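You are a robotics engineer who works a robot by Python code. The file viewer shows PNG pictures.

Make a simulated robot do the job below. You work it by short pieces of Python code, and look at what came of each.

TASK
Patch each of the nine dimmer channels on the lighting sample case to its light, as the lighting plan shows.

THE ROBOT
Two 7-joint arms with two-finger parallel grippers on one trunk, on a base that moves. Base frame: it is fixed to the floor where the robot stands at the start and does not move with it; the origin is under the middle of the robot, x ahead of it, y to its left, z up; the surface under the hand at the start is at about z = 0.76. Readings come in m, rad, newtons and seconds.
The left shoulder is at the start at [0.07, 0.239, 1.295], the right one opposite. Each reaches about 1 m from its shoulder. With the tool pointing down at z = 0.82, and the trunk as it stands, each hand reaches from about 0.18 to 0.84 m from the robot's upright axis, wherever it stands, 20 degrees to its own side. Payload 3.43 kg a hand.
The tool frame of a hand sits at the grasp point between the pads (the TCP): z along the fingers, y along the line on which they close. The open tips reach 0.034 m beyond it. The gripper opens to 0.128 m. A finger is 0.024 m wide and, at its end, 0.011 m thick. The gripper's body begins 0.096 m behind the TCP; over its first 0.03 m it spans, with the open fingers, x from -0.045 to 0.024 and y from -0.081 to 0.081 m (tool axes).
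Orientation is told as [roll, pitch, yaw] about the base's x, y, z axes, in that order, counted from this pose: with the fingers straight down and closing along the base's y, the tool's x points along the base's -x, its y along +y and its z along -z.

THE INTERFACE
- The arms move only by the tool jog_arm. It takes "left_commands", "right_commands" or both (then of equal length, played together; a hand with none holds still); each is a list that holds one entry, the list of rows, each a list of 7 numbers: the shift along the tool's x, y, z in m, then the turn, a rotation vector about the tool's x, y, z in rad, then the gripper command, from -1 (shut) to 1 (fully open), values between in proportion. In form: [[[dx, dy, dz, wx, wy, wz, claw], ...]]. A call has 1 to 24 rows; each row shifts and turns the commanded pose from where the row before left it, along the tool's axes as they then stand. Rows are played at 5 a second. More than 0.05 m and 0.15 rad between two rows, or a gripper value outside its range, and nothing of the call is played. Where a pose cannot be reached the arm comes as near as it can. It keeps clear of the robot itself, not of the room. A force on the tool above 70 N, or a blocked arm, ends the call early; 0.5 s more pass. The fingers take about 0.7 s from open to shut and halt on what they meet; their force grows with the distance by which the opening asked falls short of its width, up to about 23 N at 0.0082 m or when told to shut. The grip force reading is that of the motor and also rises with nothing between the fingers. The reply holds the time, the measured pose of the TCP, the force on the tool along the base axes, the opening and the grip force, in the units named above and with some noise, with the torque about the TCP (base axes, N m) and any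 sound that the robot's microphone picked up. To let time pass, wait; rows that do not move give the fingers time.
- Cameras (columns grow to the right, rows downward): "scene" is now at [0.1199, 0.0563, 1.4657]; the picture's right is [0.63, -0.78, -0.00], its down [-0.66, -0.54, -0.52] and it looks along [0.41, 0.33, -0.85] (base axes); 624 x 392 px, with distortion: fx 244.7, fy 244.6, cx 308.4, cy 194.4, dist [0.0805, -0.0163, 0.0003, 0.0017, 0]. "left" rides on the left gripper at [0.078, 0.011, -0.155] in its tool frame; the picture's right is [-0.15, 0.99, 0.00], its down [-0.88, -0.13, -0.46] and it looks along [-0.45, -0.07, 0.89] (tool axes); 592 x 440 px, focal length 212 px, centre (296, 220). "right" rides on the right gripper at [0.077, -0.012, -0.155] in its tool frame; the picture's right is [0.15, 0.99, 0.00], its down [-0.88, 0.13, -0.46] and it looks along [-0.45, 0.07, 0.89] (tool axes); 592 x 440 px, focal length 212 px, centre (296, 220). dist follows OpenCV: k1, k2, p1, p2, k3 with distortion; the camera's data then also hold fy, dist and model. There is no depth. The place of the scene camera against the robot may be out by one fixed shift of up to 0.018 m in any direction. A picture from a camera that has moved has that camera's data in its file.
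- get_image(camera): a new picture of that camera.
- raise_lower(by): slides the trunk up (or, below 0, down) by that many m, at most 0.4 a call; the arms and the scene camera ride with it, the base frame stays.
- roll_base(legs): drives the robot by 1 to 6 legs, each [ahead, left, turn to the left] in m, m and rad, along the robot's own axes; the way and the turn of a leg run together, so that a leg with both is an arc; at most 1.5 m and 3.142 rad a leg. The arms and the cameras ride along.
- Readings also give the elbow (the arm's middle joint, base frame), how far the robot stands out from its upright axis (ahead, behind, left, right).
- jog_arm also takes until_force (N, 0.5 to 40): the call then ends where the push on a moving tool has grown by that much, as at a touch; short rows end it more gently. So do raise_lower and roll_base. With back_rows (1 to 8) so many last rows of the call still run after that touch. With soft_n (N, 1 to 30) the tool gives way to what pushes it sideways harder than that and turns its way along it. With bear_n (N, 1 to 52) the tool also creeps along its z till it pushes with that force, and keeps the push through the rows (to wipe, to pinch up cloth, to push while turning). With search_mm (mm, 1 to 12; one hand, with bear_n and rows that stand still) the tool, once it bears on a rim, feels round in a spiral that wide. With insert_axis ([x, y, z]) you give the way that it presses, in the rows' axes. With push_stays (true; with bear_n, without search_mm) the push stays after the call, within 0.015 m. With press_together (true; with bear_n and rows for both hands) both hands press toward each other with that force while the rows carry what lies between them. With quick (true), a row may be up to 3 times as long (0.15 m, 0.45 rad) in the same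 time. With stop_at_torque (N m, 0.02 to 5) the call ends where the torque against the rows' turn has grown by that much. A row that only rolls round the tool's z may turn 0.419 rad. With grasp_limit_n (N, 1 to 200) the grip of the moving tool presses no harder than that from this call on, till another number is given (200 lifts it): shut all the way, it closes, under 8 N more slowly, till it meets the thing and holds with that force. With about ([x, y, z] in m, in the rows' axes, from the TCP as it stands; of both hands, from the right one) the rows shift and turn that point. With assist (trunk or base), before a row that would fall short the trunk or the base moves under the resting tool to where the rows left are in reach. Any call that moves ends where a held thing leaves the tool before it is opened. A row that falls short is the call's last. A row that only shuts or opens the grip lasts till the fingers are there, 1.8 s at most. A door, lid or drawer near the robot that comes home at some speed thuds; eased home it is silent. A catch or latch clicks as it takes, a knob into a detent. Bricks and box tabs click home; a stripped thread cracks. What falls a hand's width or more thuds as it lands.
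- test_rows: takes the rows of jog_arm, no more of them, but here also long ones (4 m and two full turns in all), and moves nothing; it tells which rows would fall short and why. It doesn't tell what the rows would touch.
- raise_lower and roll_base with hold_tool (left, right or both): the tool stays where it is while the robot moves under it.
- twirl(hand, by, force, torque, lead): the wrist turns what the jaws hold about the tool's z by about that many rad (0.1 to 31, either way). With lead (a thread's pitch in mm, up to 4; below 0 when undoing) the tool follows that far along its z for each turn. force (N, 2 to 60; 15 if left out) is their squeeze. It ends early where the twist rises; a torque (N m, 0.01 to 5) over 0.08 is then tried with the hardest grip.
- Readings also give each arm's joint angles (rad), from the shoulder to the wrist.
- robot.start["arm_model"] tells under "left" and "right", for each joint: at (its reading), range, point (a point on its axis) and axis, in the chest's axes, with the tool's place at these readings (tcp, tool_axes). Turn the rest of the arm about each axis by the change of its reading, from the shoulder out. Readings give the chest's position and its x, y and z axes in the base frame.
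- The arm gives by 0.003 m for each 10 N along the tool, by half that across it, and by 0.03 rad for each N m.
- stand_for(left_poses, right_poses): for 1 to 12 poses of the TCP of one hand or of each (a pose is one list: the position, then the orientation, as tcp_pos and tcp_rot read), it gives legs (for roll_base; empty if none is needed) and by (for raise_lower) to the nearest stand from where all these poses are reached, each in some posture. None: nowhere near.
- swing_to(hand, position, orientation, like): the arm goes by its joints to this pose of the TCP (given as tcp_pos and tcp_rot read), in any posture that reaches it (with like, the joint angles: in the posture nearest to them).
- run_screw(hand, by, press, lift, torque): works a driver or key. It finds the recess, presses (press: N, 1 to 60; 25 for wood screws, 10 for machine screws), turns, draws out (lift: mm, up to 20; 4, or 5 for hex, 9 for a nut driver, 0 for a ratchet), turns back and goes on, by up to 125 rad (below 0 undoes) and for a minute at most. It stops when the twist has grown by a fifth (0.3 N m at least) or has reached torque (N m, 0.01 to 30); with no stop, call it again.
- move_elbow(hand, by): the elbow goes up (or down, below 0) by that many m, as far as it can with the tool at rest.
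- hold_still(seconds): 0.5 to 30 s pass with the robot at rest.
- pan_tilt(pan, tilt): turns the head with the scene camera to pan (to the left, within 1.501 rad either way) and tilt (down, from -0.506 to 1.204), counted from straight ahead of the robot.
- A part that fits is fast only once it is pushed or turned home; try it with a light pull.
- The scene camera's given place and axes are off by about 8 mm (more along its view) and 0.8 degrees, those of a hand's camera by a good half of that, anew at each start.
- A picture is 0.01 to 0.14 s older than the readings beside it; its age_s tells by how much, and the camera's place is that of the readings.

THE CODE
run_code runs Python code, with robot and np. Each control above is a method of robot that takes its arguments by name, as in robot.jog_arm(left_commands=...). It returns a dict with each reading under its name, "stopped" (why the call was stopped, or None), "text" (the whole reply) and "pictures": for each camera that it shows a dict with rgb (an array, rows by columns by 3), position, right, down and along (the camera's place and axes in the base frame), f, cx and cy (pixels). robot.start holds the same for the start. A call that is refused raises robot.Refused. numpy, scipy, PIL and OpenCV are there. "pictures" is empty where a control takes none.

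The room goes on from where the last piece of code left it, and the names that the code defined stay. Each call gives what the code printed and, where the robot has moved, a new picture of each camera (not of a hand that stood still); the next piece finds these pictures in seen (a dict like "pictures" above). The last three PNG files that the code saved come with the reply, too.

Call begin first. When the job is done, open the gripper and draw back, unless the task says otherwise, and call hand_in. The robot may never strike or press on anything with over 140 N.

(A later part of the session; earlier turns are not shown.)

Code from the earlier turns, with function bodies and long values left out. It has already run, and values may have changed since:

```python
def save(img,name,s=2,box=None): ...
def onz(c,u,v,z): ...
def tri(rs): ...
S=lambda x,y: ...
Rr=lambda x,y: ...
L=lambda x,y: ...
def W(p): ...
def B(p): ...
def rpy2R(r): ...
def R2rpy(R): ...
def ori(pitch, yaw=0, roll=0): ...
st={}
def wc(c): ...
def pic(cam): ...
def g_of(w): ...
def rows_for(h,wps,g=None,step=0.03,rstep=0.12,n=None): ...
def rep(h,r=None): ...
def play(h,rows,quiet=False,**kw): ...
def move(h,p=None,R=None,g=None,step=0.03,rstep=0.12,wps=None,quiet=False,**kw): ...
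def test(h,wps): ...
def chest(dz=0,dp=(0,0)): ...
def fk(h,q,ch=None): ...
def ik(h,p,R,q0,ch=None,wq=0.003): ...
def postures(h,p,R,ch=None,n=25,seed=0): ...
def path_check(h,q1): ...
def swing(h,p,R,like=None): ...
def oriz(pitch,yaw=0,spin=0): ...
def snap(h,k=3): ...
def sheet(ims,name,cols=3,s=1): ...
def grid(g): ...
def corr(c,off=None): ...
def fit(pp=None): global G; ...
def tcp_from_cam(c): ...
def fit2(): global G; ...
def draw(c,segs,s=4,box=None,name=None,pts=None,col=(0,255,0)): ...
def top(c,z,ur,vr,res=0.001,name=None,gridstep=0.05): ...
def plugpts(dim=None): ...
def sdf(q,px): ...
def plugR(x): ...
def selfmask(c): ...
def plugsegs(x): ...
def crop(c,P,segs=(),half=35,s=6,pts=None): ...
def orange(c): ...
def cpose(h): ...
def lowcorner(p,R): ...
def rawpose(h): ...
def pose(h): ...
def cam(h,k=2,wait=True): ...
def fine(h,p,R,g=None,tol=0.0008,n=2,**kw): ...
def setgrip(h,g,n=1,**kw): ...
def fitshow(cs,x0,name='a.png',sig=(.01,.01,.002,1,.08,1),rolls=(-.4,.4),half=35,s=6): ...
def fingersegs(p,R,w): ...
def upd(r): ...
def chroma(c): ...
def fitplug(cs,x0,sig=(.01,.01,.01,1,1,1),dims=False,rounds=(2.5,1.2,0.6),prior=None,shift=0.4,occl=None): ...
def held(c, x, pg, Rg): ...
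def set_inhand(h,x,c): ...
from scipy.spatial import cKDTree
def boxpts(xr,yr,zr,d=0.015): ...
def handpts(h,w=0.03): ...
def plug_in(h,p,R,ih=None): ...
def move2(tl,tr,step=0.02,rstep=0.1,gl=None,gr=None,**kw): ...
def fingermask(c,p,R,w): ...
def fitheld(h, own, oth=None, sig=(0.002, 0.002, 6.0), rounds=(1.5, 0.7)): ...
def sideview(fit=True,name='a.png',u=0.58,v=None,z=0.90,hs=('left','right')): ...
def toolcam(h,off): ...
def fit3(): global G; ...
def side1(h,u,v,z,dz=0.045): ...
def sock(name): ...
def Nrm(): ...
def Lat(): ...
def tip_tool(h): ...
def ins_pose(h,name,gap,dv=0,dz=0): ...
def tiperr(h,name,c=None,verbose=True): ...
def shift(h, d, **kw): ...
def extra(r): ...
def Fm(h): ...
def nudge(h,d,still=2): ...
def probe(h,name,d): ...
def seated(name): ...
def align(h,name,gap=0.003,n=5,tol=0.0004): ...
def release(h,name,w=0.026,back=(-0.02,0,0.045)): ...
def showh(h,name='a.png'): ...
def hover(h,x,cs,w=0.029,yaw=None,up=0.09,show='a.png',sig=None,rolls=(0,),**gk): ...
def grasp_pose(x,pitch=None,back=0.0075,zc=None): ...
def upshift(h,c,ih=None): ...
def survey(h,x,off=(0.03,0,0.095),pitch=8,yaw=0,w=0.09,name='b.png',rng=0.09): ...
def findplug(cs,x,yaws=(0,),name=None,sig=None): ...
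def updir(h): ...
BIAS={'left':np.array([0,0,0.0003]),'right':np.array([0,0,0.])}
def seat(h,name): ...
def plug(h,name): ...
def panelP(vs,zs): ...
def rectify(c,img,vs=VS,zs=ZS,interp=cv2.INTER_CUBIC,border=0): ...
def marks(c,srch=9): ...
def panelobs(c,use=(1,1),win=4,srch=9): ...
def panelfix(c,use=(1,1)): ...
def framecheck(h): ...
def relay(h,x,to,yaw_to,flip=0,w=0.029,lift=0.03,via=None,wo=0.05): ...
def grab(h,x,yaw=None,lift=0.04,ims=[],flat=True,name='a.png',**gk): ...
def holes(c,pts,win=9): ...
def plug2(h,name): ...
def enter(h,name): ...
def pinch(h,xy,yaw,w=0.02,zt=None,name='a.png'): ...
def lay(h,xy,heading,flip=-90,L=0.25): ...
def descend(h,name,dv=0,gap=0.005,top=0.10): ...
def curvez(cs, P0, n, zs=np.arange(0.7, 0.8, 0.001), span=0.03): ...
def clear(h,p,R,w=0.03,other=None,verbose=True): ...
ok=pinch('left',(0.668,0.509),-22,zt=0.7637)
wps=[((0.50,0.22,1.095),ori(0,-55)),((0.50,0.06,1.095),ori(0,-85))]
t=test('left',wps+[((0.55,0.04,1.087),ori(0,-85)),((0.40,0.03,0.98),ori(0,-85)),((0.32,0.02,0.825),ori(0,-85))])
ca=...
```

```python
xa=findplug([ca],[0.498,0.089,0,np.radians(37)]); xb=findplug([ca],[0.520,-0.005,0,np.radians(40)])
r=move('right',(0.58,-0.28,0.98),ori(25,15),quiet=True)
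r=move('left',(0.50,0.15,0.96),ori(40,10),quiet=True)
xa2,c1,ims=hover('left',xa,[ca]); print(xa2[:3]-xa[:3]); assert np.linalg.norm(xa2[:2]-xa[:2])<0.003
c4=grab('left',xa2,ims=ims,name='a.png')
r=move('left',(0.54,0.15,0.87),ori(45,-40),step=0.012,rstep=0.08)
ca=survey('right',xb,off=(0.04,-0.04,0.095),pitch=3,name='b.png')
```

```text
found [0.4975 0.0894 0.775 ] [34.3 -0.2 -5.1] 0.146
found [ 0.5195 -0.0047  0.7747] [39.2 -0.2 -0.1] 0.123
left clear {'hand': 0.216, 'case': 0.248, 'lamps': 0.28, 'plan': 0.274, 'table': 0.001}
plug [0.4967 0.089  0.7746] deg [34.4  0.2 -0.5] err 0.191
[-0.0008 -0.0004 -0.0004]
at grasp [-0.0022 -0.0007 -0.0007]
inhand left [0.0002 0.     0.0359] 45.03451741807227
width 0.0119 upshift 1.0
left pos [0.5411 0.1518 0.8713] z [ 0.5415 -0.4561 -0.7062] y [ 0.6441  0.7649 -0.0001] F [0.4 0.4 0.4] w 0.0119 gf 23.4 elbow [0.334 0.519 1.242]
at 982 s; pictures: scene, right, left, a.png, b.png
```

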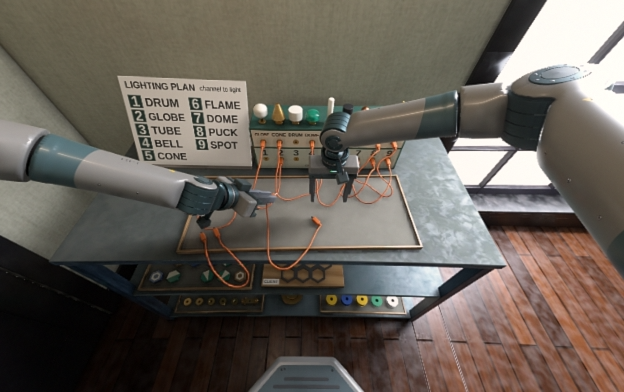

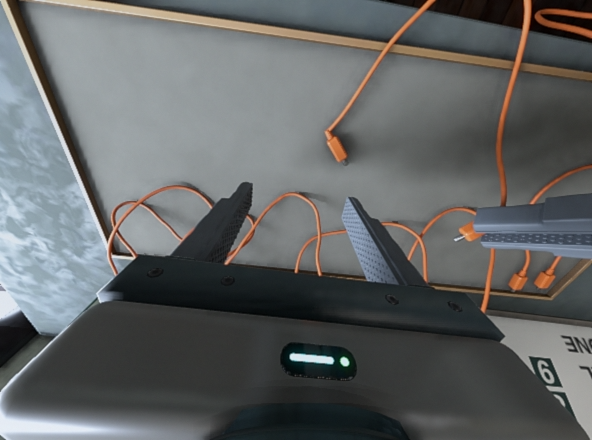

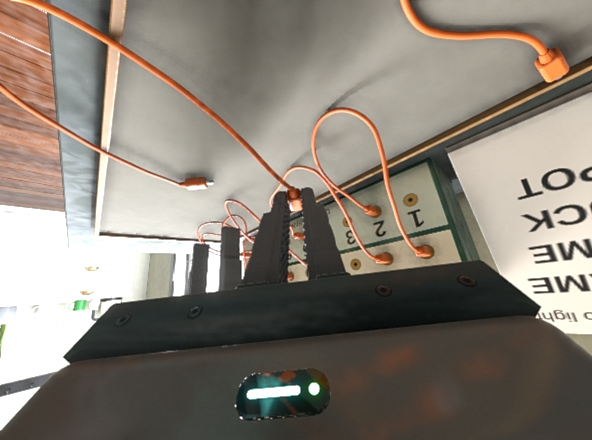

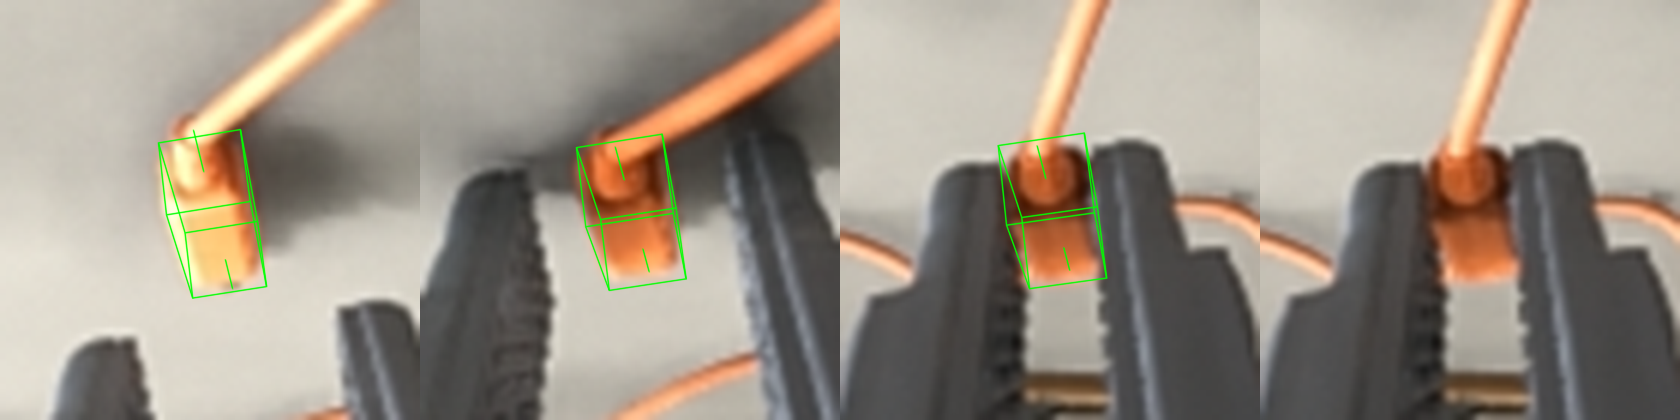

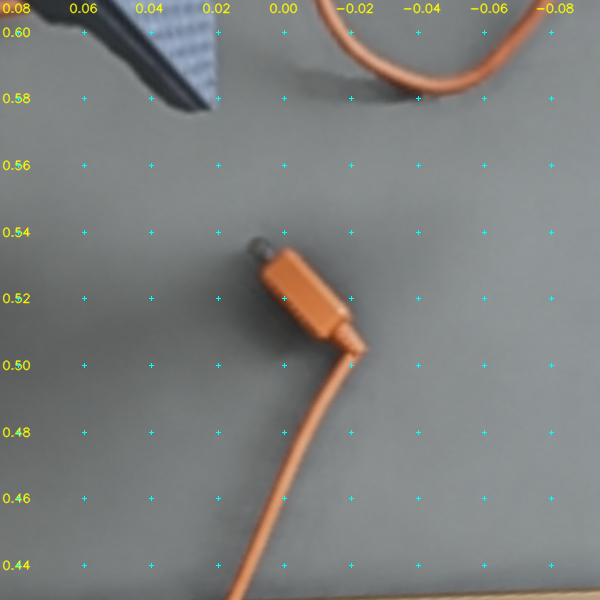

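```python
xb=findplug([ca],[0.521,-0.006,0,np.radians(43)])
xb2,c1,ims=hover('right',xb,[ca],w=0.026); assert np.linalg.norm(xb2[:2]-xb[:2])<0.004
c4=grab('right',xb2,ims=ims,name='b.png')
p,R=ins_pose('left','L4',0.008); pr=np.array([0.62,-0.17,0.95]); Rr2=ori(45,45)
clear('left',p,R,other=(pr,Rr2)); clear('left',p+[0,0.04,.1],R,other=(pr,Rr2))
r=move2(((0.55,0.13,0.94),ori(45,-20)),((0.55,-0.10,0.94),Rr2),step=0.012)
r=move2((p+[-0.03,0.042,0.10],R),(pr,Rr2),step=0.012)
ok=descend('left','L4',dv=0.042,gap=0.008)
```

```text
found [ 0.5205 -0.0064  0.7748] [41.4 -0.  -5.5] 0.19
right clear {'hand': 0.125, 'case': 0.224, 'lamps': 0.245, 'plan': 0.315, 'table': 0.001}
plug [ 0.5201 -0.0063  0.7745] deg [40.9  0.4 -3.9] err 0.224
at grasp [-0.0011  0.0005  0.0002]
inhand right [0.0022 0.     0.0354] 45.0747655487226
width 0.0122 upshift -1.5
left clear {'hand': 0.063, 'case': 0.022, 'lamps': 0.074, 'plan': 0.184, 'table': 0.041}
left clear {'hand': 0.117, 'case': 0.022, 'lamps': 0.029, 'plan': 0.162, 'table': 0.141}
left L4 tip mm (in,left,up) [-8.9 40.7 99.3] by arm [-8.8 40.8 99.4] n 24 ang [-0.3 -0.1 -0.2] F [-0.2  0.1 -0.1]
left L4 tip mm (in,left,up) [-7.5 41.2 50.8] by arm [-8.  41.2 51.3] n 18 ang [ 0.2 -0.2 -0.1] F [ 0.8 -0.5  0.7]
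left L4 tip mm (in,left,up) [-6.4 42.8 24. ] by arm [-7.  43.3 24.5] n 12 ang [ 0.2  0.3 -0.1] F [ 1.   0.1 -0.1]
left L4 tip mm (in,left,up) [-7.5 42.7 -1. ] by arm [-7.7 43.6 -0.2] n 9 ang [-0.4 -0.3  0.1] F [-0.4 -0.   0. ]
at 1008 s; pictures: scene, right, left, b.png, a.png
```

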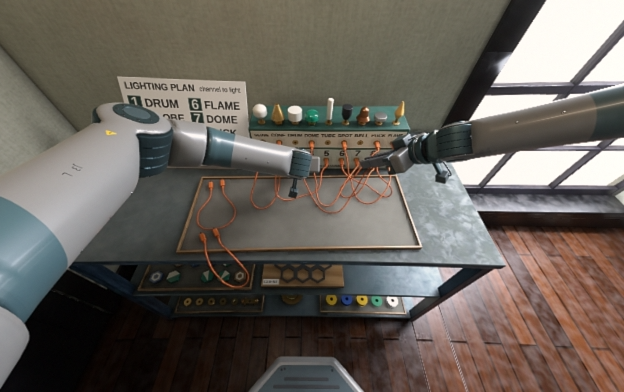

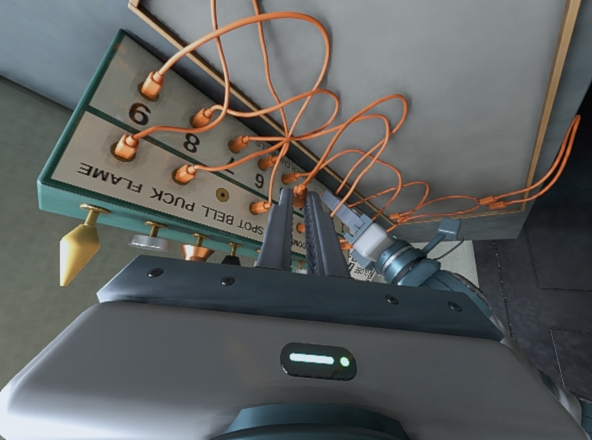

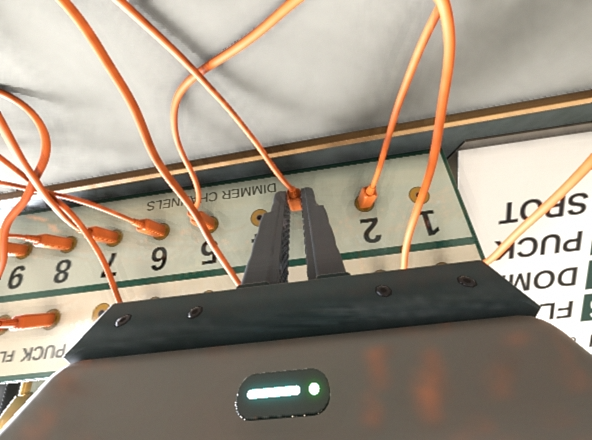

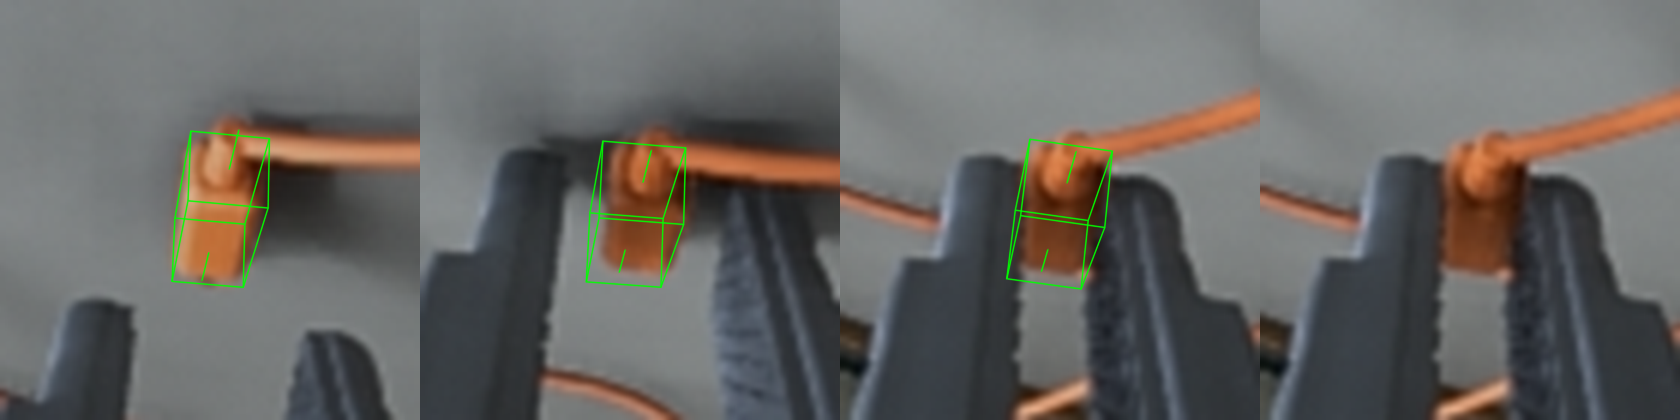

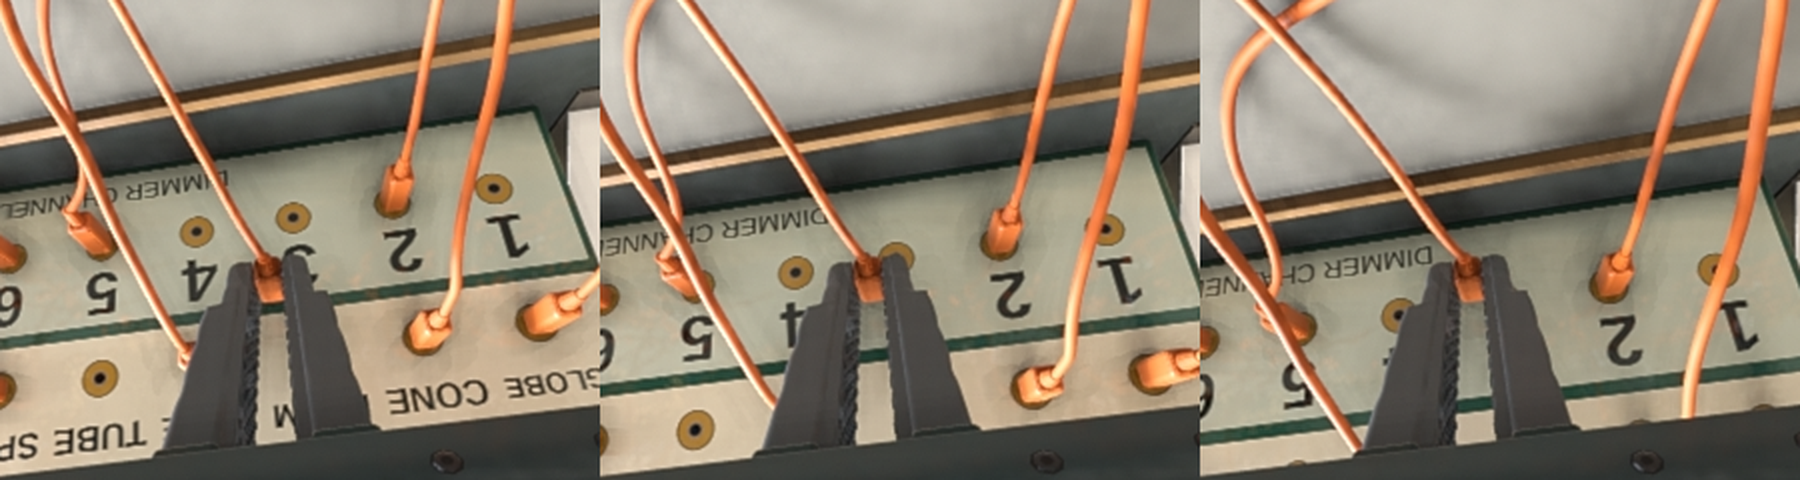

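```python
p,R=ins_pose('left','L4',0.007)
r=move('left',p,R,step=0.004,until_force=4,quiet=True); print(r['stopped'])
e,c=tiperr('left','L4'); save(c['rgb'],'b.png',2,(100,0,500,300))
if not r['stopped']:
    ok,im=plug2('left','L4'); sheet([im],'a.png',1)
```

```text
None
left L4 tip mm (in,left,up) [-8.1 -1.2 -0.9] by arm [-8.8 -1.6 -0. ] n 10 ang [0.2 0.1 0.2] F [0.1 0.2 1.5]
 aligned [-2.7 -0.1  0.8] iters 2 F [-0.7 -0.1 -0.3]
 touch [ 2.1 -0.2  0.4] F [-0.7 -0.1  0.3] True []
 pushed [ 9.  -0.3  0.3] [-13.4   1.8   2.7]
 depth/force: 2.9/-5 4.0/-8 4.8/-10 7.6/-9[heard: snap] 9.0/-9 9.0/-13 9.0/-8 9.0/0 9.0/5 9.0/-2
 snap True held True tip [ 9.  -0.2  0.4] [-1.8 -0.4 -0.2]
at 1026 s; pictures: scene, left, b.png, a.png
```

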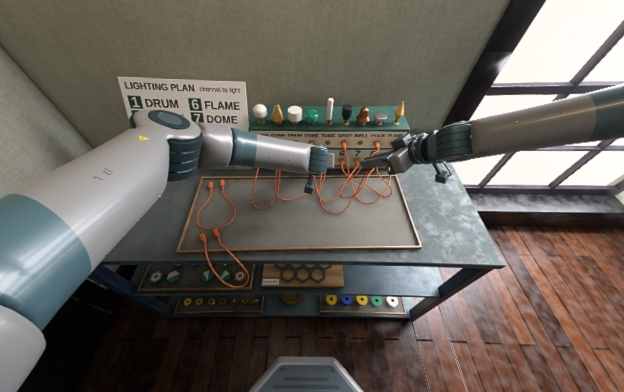

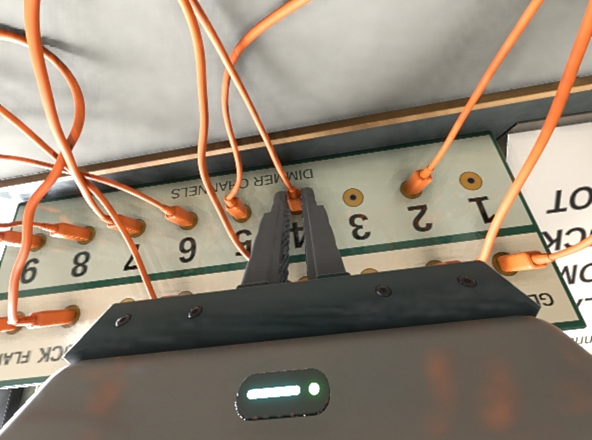

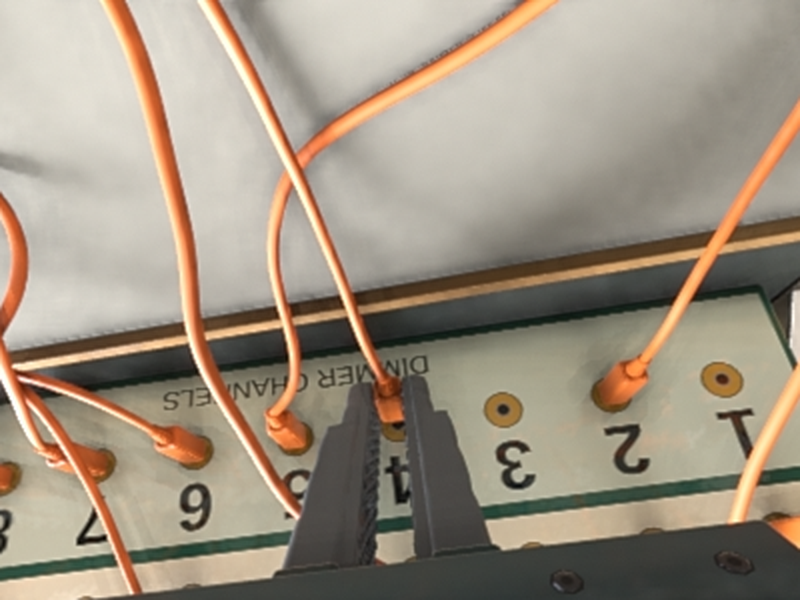

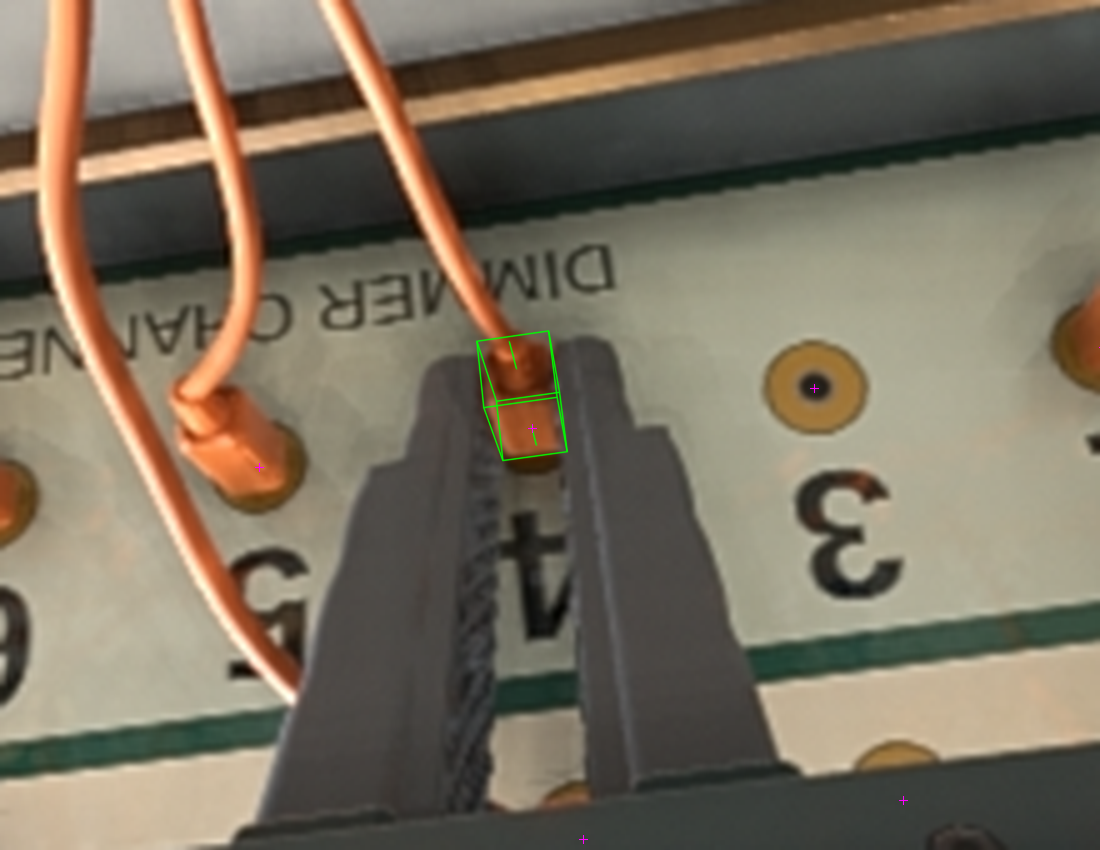

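```python
r=release('left','L4',w=0.024,back=(-0.025,0,0.025)); print(r['stopped'])
p,R=pose('left'); r=move('left',p+[-0.005,0.04,0.005],R,step=0.006,until_force=4,quiet=True); print(r['stopped'])
r=move('left',wps=[(p+[-0.04,0.045,0.09],R),((0.55,0.30,1.02),ori(30,-20))],step=0.015,quiet=True)
BIAS['right']=np.array([0,0.0001,0.0008])
p,R=ins_pose('right','U7',0.010); clear('right',p,R)
r=move('right',wps=[(p+[-0.04,0,0.025],R),(p+[0,0,.01],R),(p,R)],step=0.012,rstep=0.08,quiet=True)
ok,im=plug2('right','U7'); sheet([im],'a.png',1)
if ok:
    r=release('right','U7',w=0.024); print(r['stopped'])
    r=move('right',wps=[((0.62,-0.18,1.03),ori(40,0)),((0.56,-0.35,1.02),ori(30,20))],quiet=True)
    cs=pic('scene'); save(cs['rgb'],'c.png',5,(150,110,430,300))
```

```text
None
None
right clear {'hand': 0.339, 'case': 0.02, 'lamps': 0.027, 'plan': 0.347, 'table': 0.122}
 aligned [-2.6  0.1  0.6] iters 2 F [-0.1 -0.3  0.1]
 touch [ 4.1 -0.   0.6] F [-1.1  0.9  1.9] True []
 pushed [10.4  0.   0.5] [-14.7  -0.8   4. ]
 depth/force: 4.5/-5 5.2/-7 6.3/-10 10.0/-8[heard: snap] 10.3/-10 10.4/-15 10.3/-8 10.2/1 10.3/3 10.2/-1
 snap True held True tip [10.2  0.   0.6] [-1.1 -0.7 -0.6]
None
at 1064 s; pictures: scene, right, left, a.png, c.png
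```

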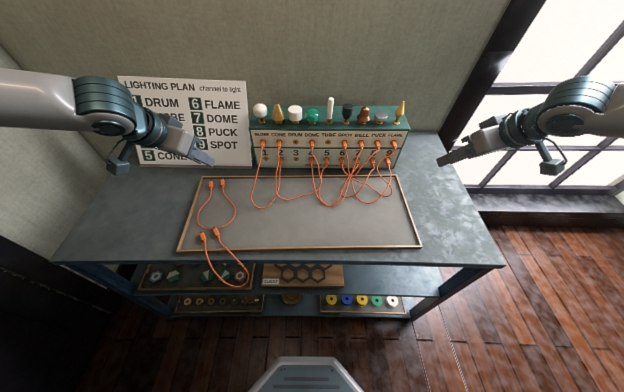

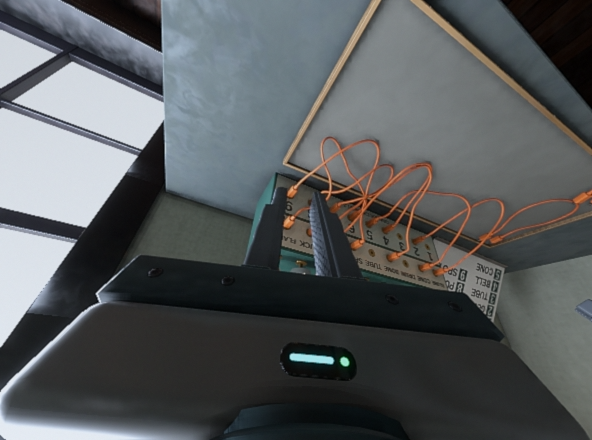

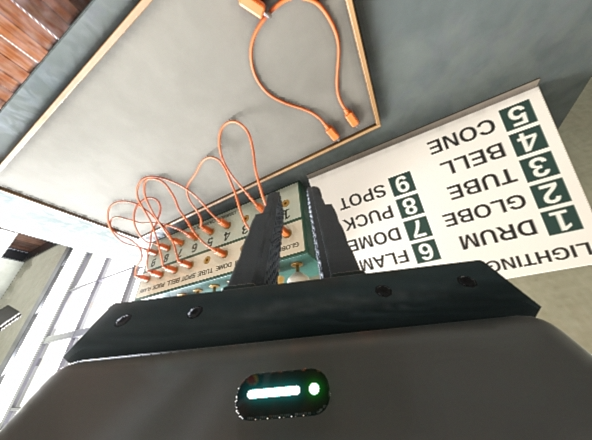

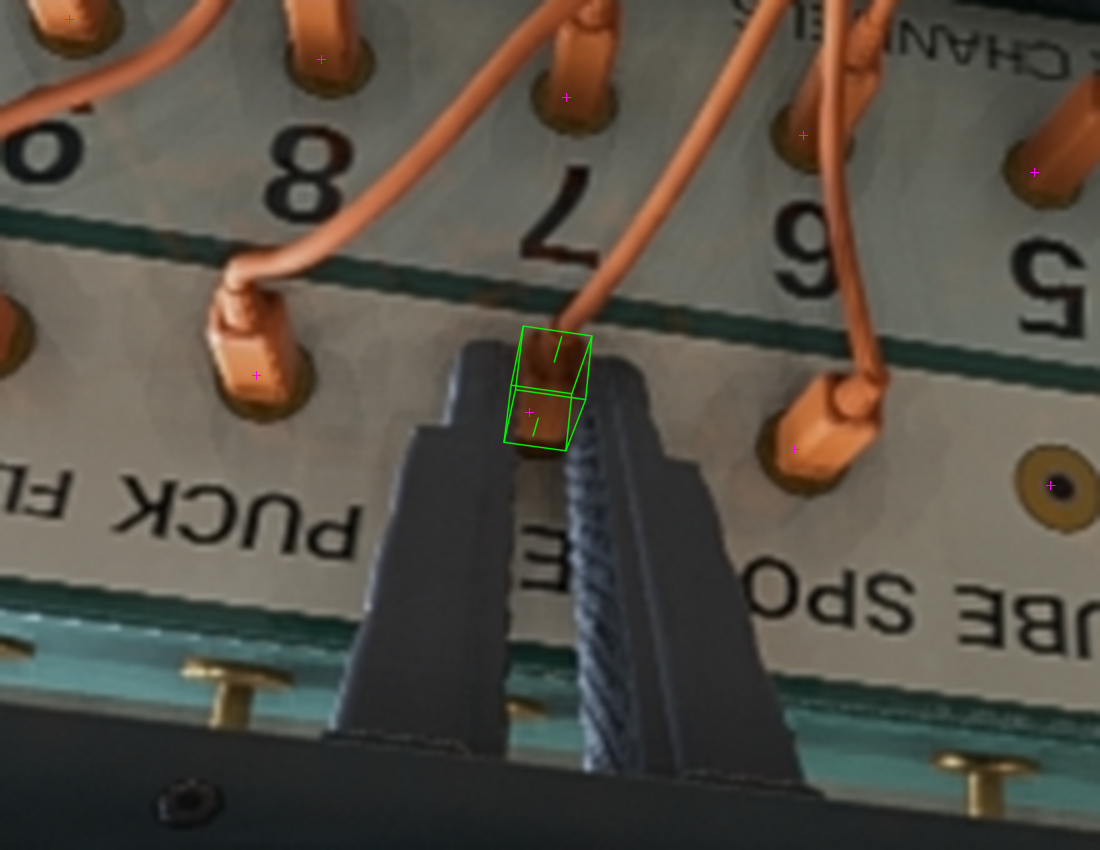

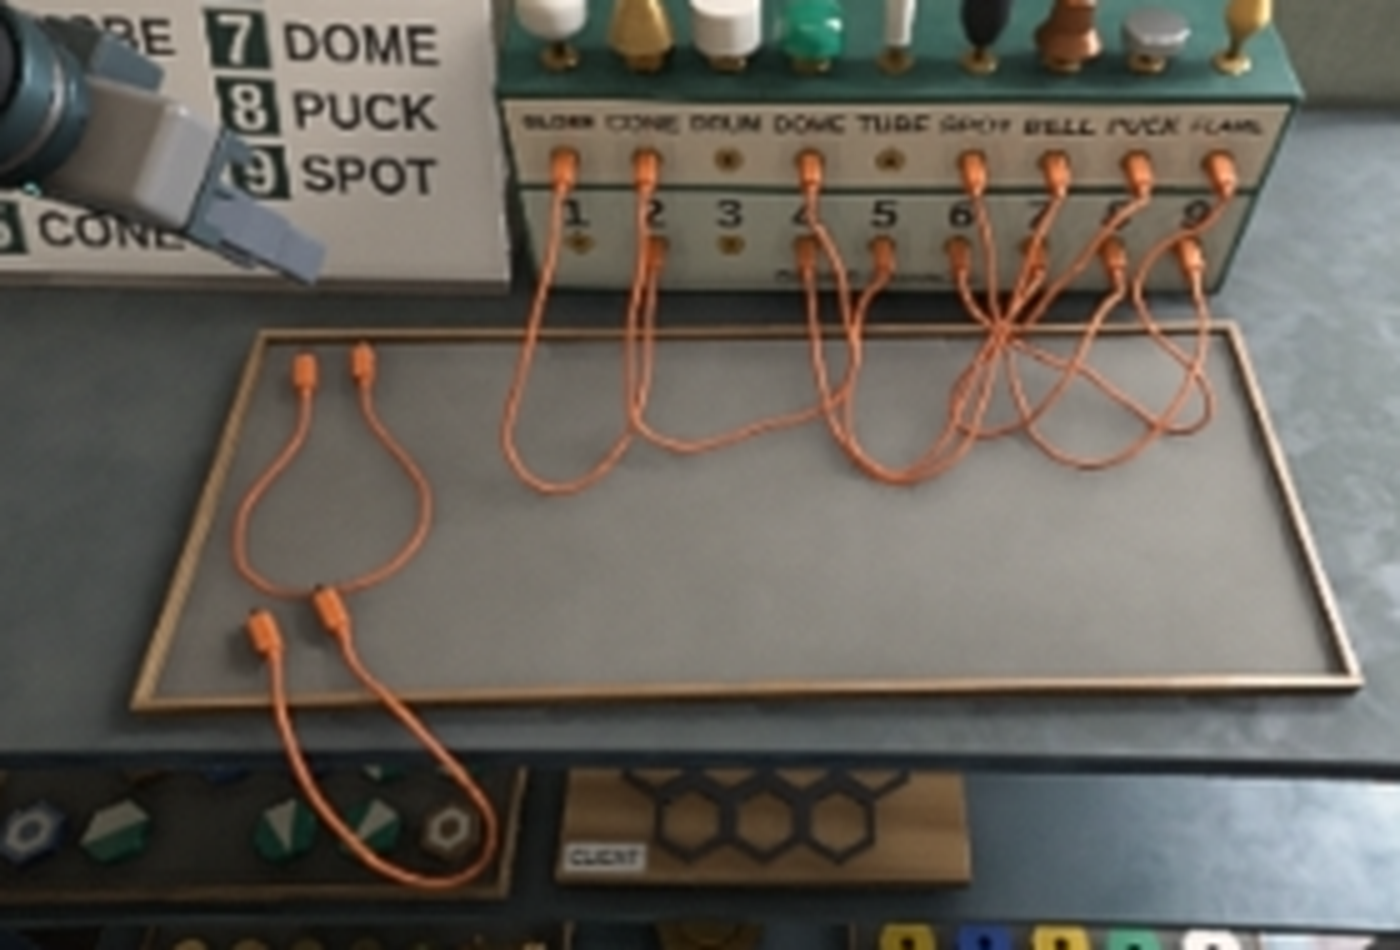

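```python
r=move('left',(0.42,0.27,0.88),ori(0,0),g=1,quiet=True); ca=cam('left')
r=move('left',(0.40,0.22,0.87),ori(0,-100),quiet=True); cb=cam('left')
print(ca['position'],cb['position'])
P,sd=curvez([ca,cb],(0.345,0.25),(1,0),np.arange(0.66,0.78,0.001),0.04); print(P,sd)
sheet([top(c,P[2],(0.28,0.46),(0.16,0.36),0.0003,None,gridstep=.02) for c in(ca,cb)],'a.png',2)
```

```text
[0.348  0.2806 1.0349] [0.4227 0.2886 1.0209]
[0.3423 0.25   0.67  ] 0.0037416573867739447
at 1071 s; pictures: scene, left, a.png
```

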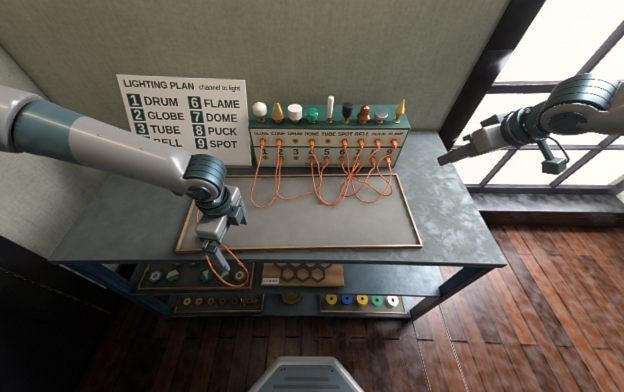

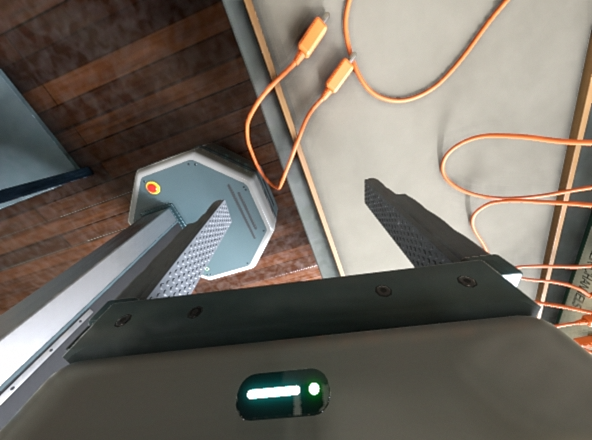

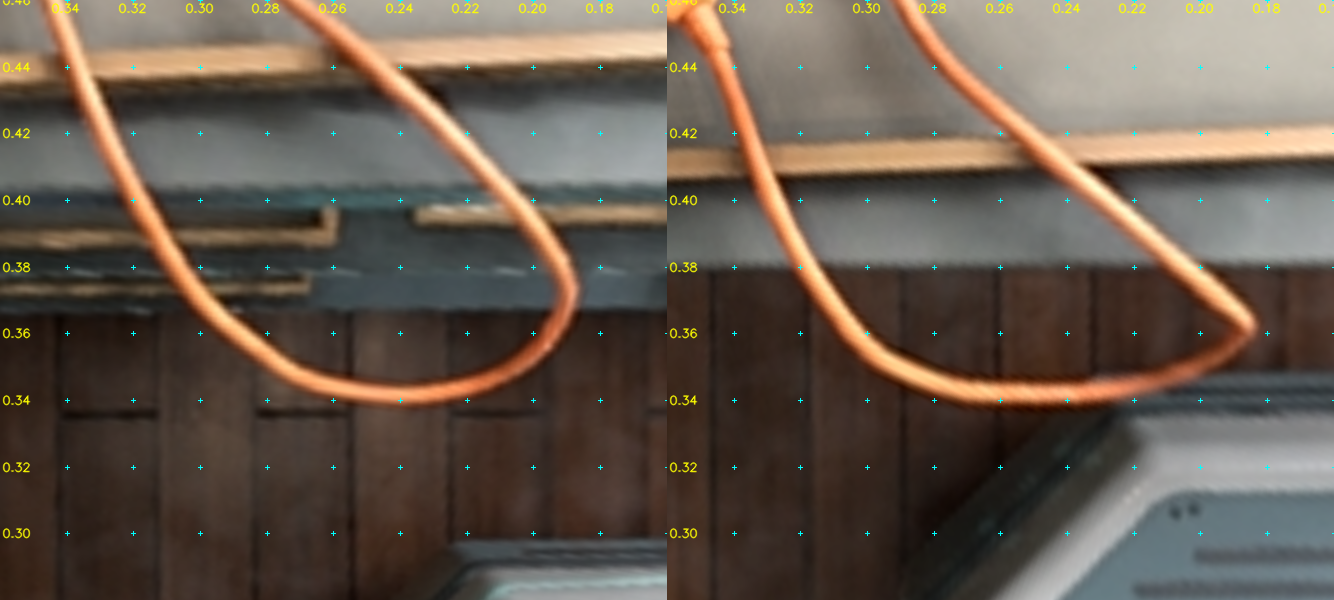

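```python
r=move('left',(0.50,0.28,1.0),ori(25,-20),quiet=True)
r=upd(robot.roll_base(legs=[[0,0.15,0]])); print(r['stopped'],st['robot x, y, heading'],W(st['chest position']),st['stands out'])
r=move('left',(0.56,0.55,1.0),ori(30,-20),quiet=True)
r=move('right',(0.55,0.05,1.0),ori(15,15),quiet=True)
ca=survey('right',[0.467,0.32],off=(0.05,-0.03,0.085),pitch=3,yaw=10,name='b.png',rng=0.08)
r=move('right',(0.50,0.29,0.85),ori(25,100),quiet=True); cb=cam('right')
xa=findplug([ca,cb],[0.458,0.342,0,np.radians(28)],name='a.png'); xb=findplug([ca,cb],[0.474,0.306,0,np.radians(30)],name='c.png')
p,R=grasp_pose(xb); print(test('right',[(p+[0,0,.1],R),(p,R)]))
```

```text
None [-0.1237, 0.1217, 0.4] [-0.0621  0.163   1.2989] [0.657, 0.299, 0.668, 0.7]
found [0.4554 0.3391 0.7759] [31.1 -0.9 -4.6] 0.199
found [0.4725 0.3036 0.7755] [33.5  0.2 -7.4] 0.293
every row is in reach
at 1087 s; pictures: scene, right, left, b.png, a.png, c.png
```

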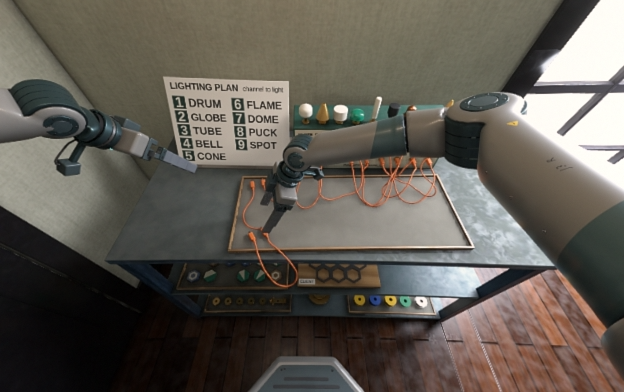

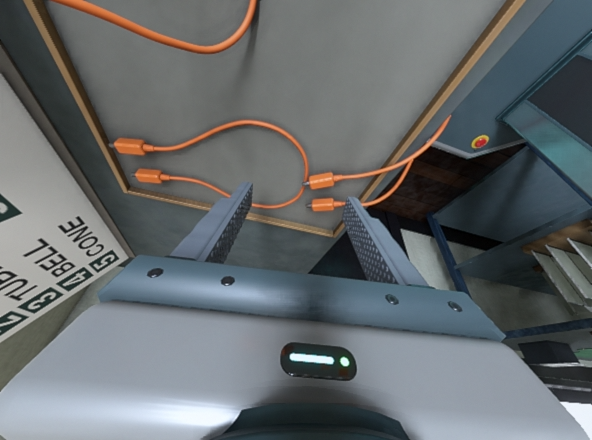

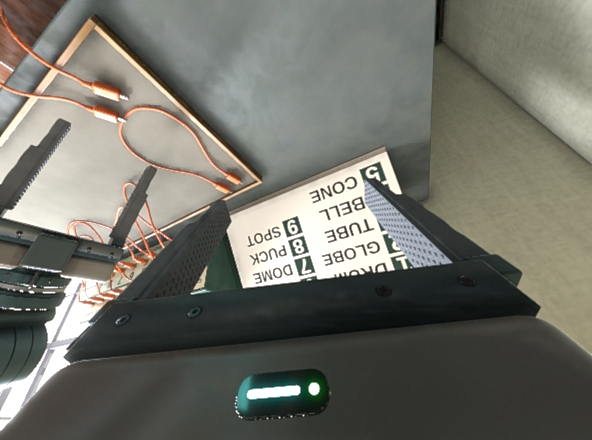

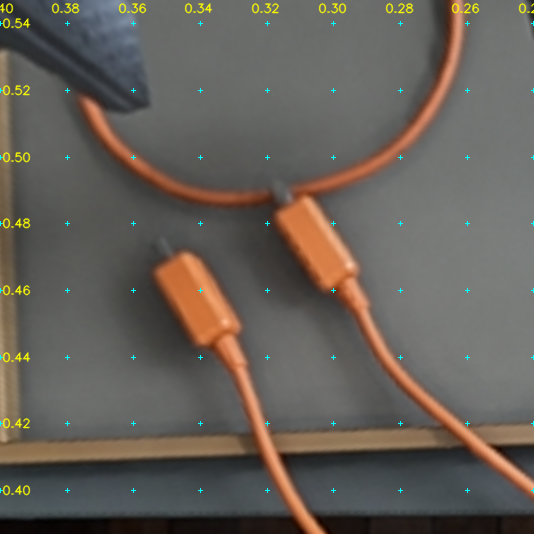

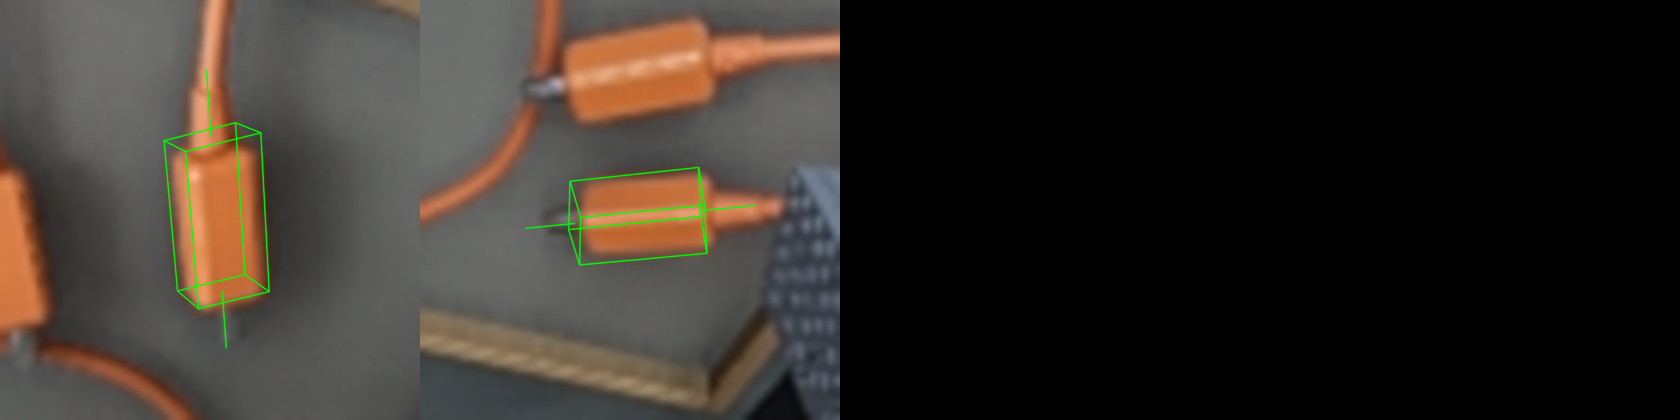

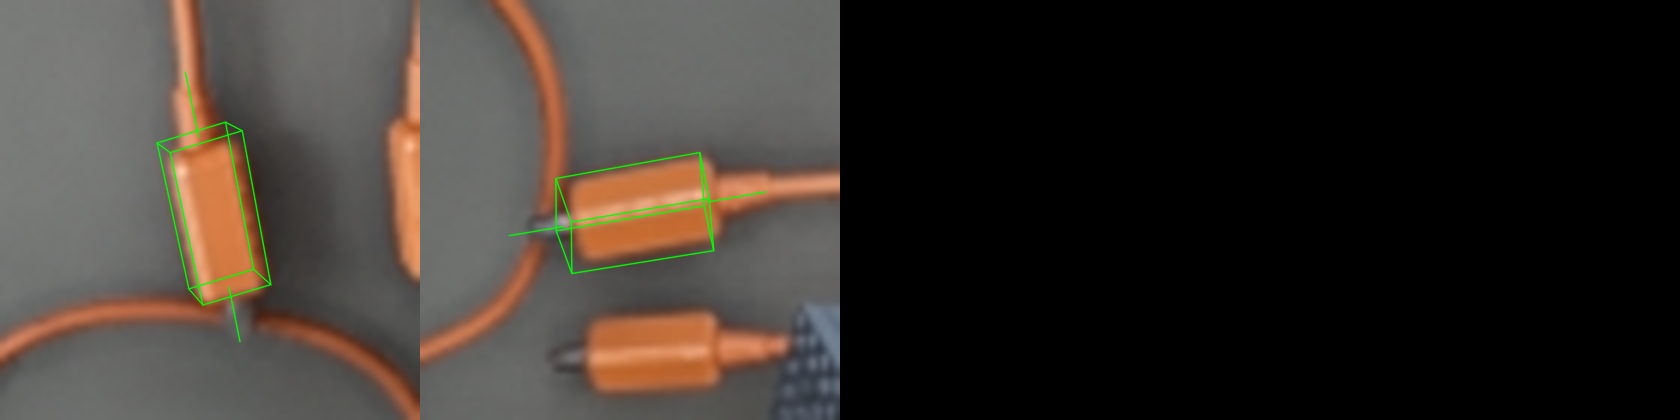

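```python
xa=findplug([ca],[0.458,0.342,0,np.radians(28)]); xb=findplug([ca],[0.474,0.306,0,np.radians(30)])
r=move('right',wps=[((0.50,0.27,0.94),ori(25,90)),((0.56,0.02,1.0),ori(25,20))],quiet=True)
r=move('left',(0.48,0.40,0.96),ori(40,10),quiet=True)
xa2,c1,ims=hover('left',xa,[ca],w=0.026); print(xa2[:3]-xa[:3]); assert np.linalg.norm(xa2[:2]-xa[:2])<0.004
c4=grab('left',xa2,ims=ims,name='a.png')
r=move('left',(0.51,0.45,0.87),ori(45,-40),step=0.012,rstep=0.08)
ca=survey('right',xb,off=(0.04,-0.04,0.09),pitch=3,yaw=10,name='b.png')
```

```text
found [0.4566 0.3407 0.7751] [ 31.6  -0.1 -10.8] 0.167
found [0.4739 0.3054 0.7751] [33.2  0.  -8.6] 0.277
left clear {'hand': 0.189, 'case': 0.306, 'lamps': 0.327, 'plan': 0.268, 'table': 0.001}
plug [0.4555 0.3406 0.7756] deg [32.9  0.1 -1.3] err 0.292
[-0.0011 -0.0001  0.0004]
at grasp [-0.0008  0.0006  0.0016]
inhand left [0.003  0.     0.0361] 44.57002434217971
width 0.0121 upshift 2.2
left pos [0.5119 0.4506 0.8694] z [ 0.5373 -0.4617 -0.7058] y [ 0.6461  0.7632 -0.0074] F [ 1.  -0.3 -0.1] w 0.0121 gf 23.0 elbow [0.229 0.764 1.26 ]
at 1108 s; pictures: scene, right, left, a.png, b.png
```

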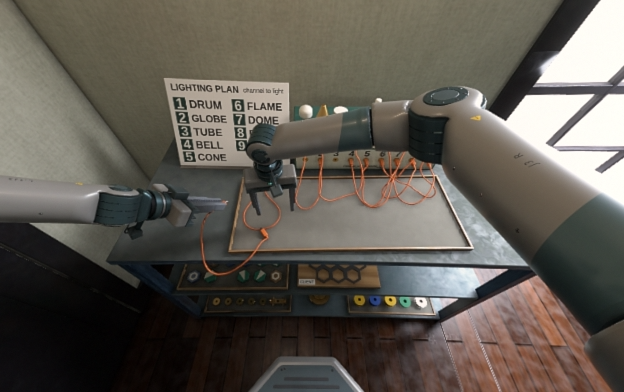

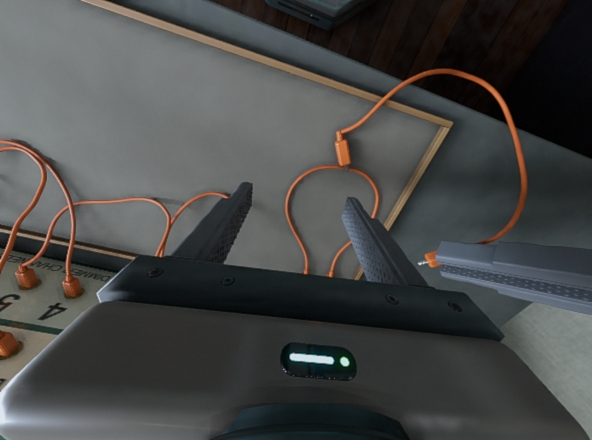

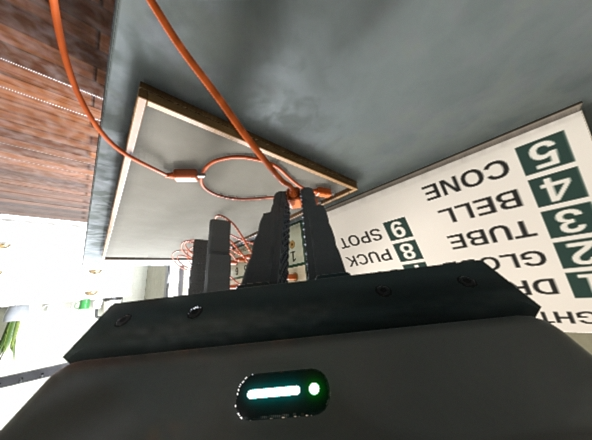

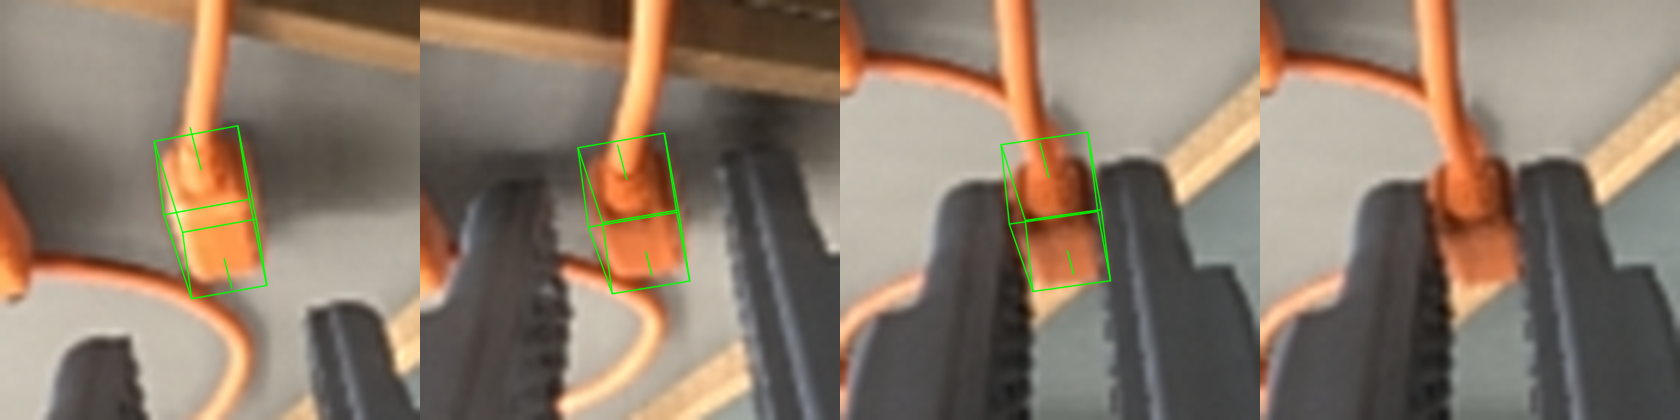

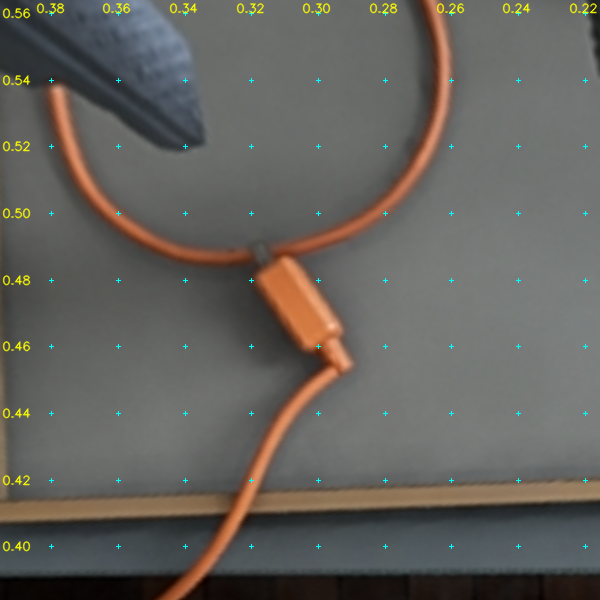

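```python
xb=findplug([ca],[0.473,0.306,0,np.radians(33)])
xb2,c1,ims=hover('right',xb,[ca],w=0.026); print(xb2[:3]-xb[:3]); assert np.linalg.norm(xb2[:2]-xb[:2])<0.004
c4=grab('right',xb2,ims=ims,name='b.png')
r=move2(((0.52,0.36,0.92),ori(45,-45)),((0.51,0.20,0.92),ori(45,45)),step=0.012)
r=move2(((0.52,0.17,0.92),ori(45,-45)),((0.52,0.04,0.92),ori(45,45)),step=0.012)
i1,cL,cLo=side1('left',0.52,0.10,0.88); i2,cR,cRo=side1('right',0.52,0.10,0.88)
sheet(i1+i2,'a.png',3)
```

```text
found [0.4725 0.306  0.7752] [33.6  0.1 -7.8] 0.321
right clear {'hand': 0.104, 'case': 0.281, 'lamps': 0.307, 'plan': 0.251, 'table': 0.001}
plug [0.4714 0.3063 0.7748] deg [32.3  0.9 -7.9] err 0.322
[-0.0011  0.0004 -0.0004]
at grasp [ 0.0002 -0.0009  0.0015]
inhand right [0.0025 0.     0.0356] 45.02579999095173
width 0.0118 upshift -0.7
at 1128 s; pictures: scene, right, left, b.png, a.png
```

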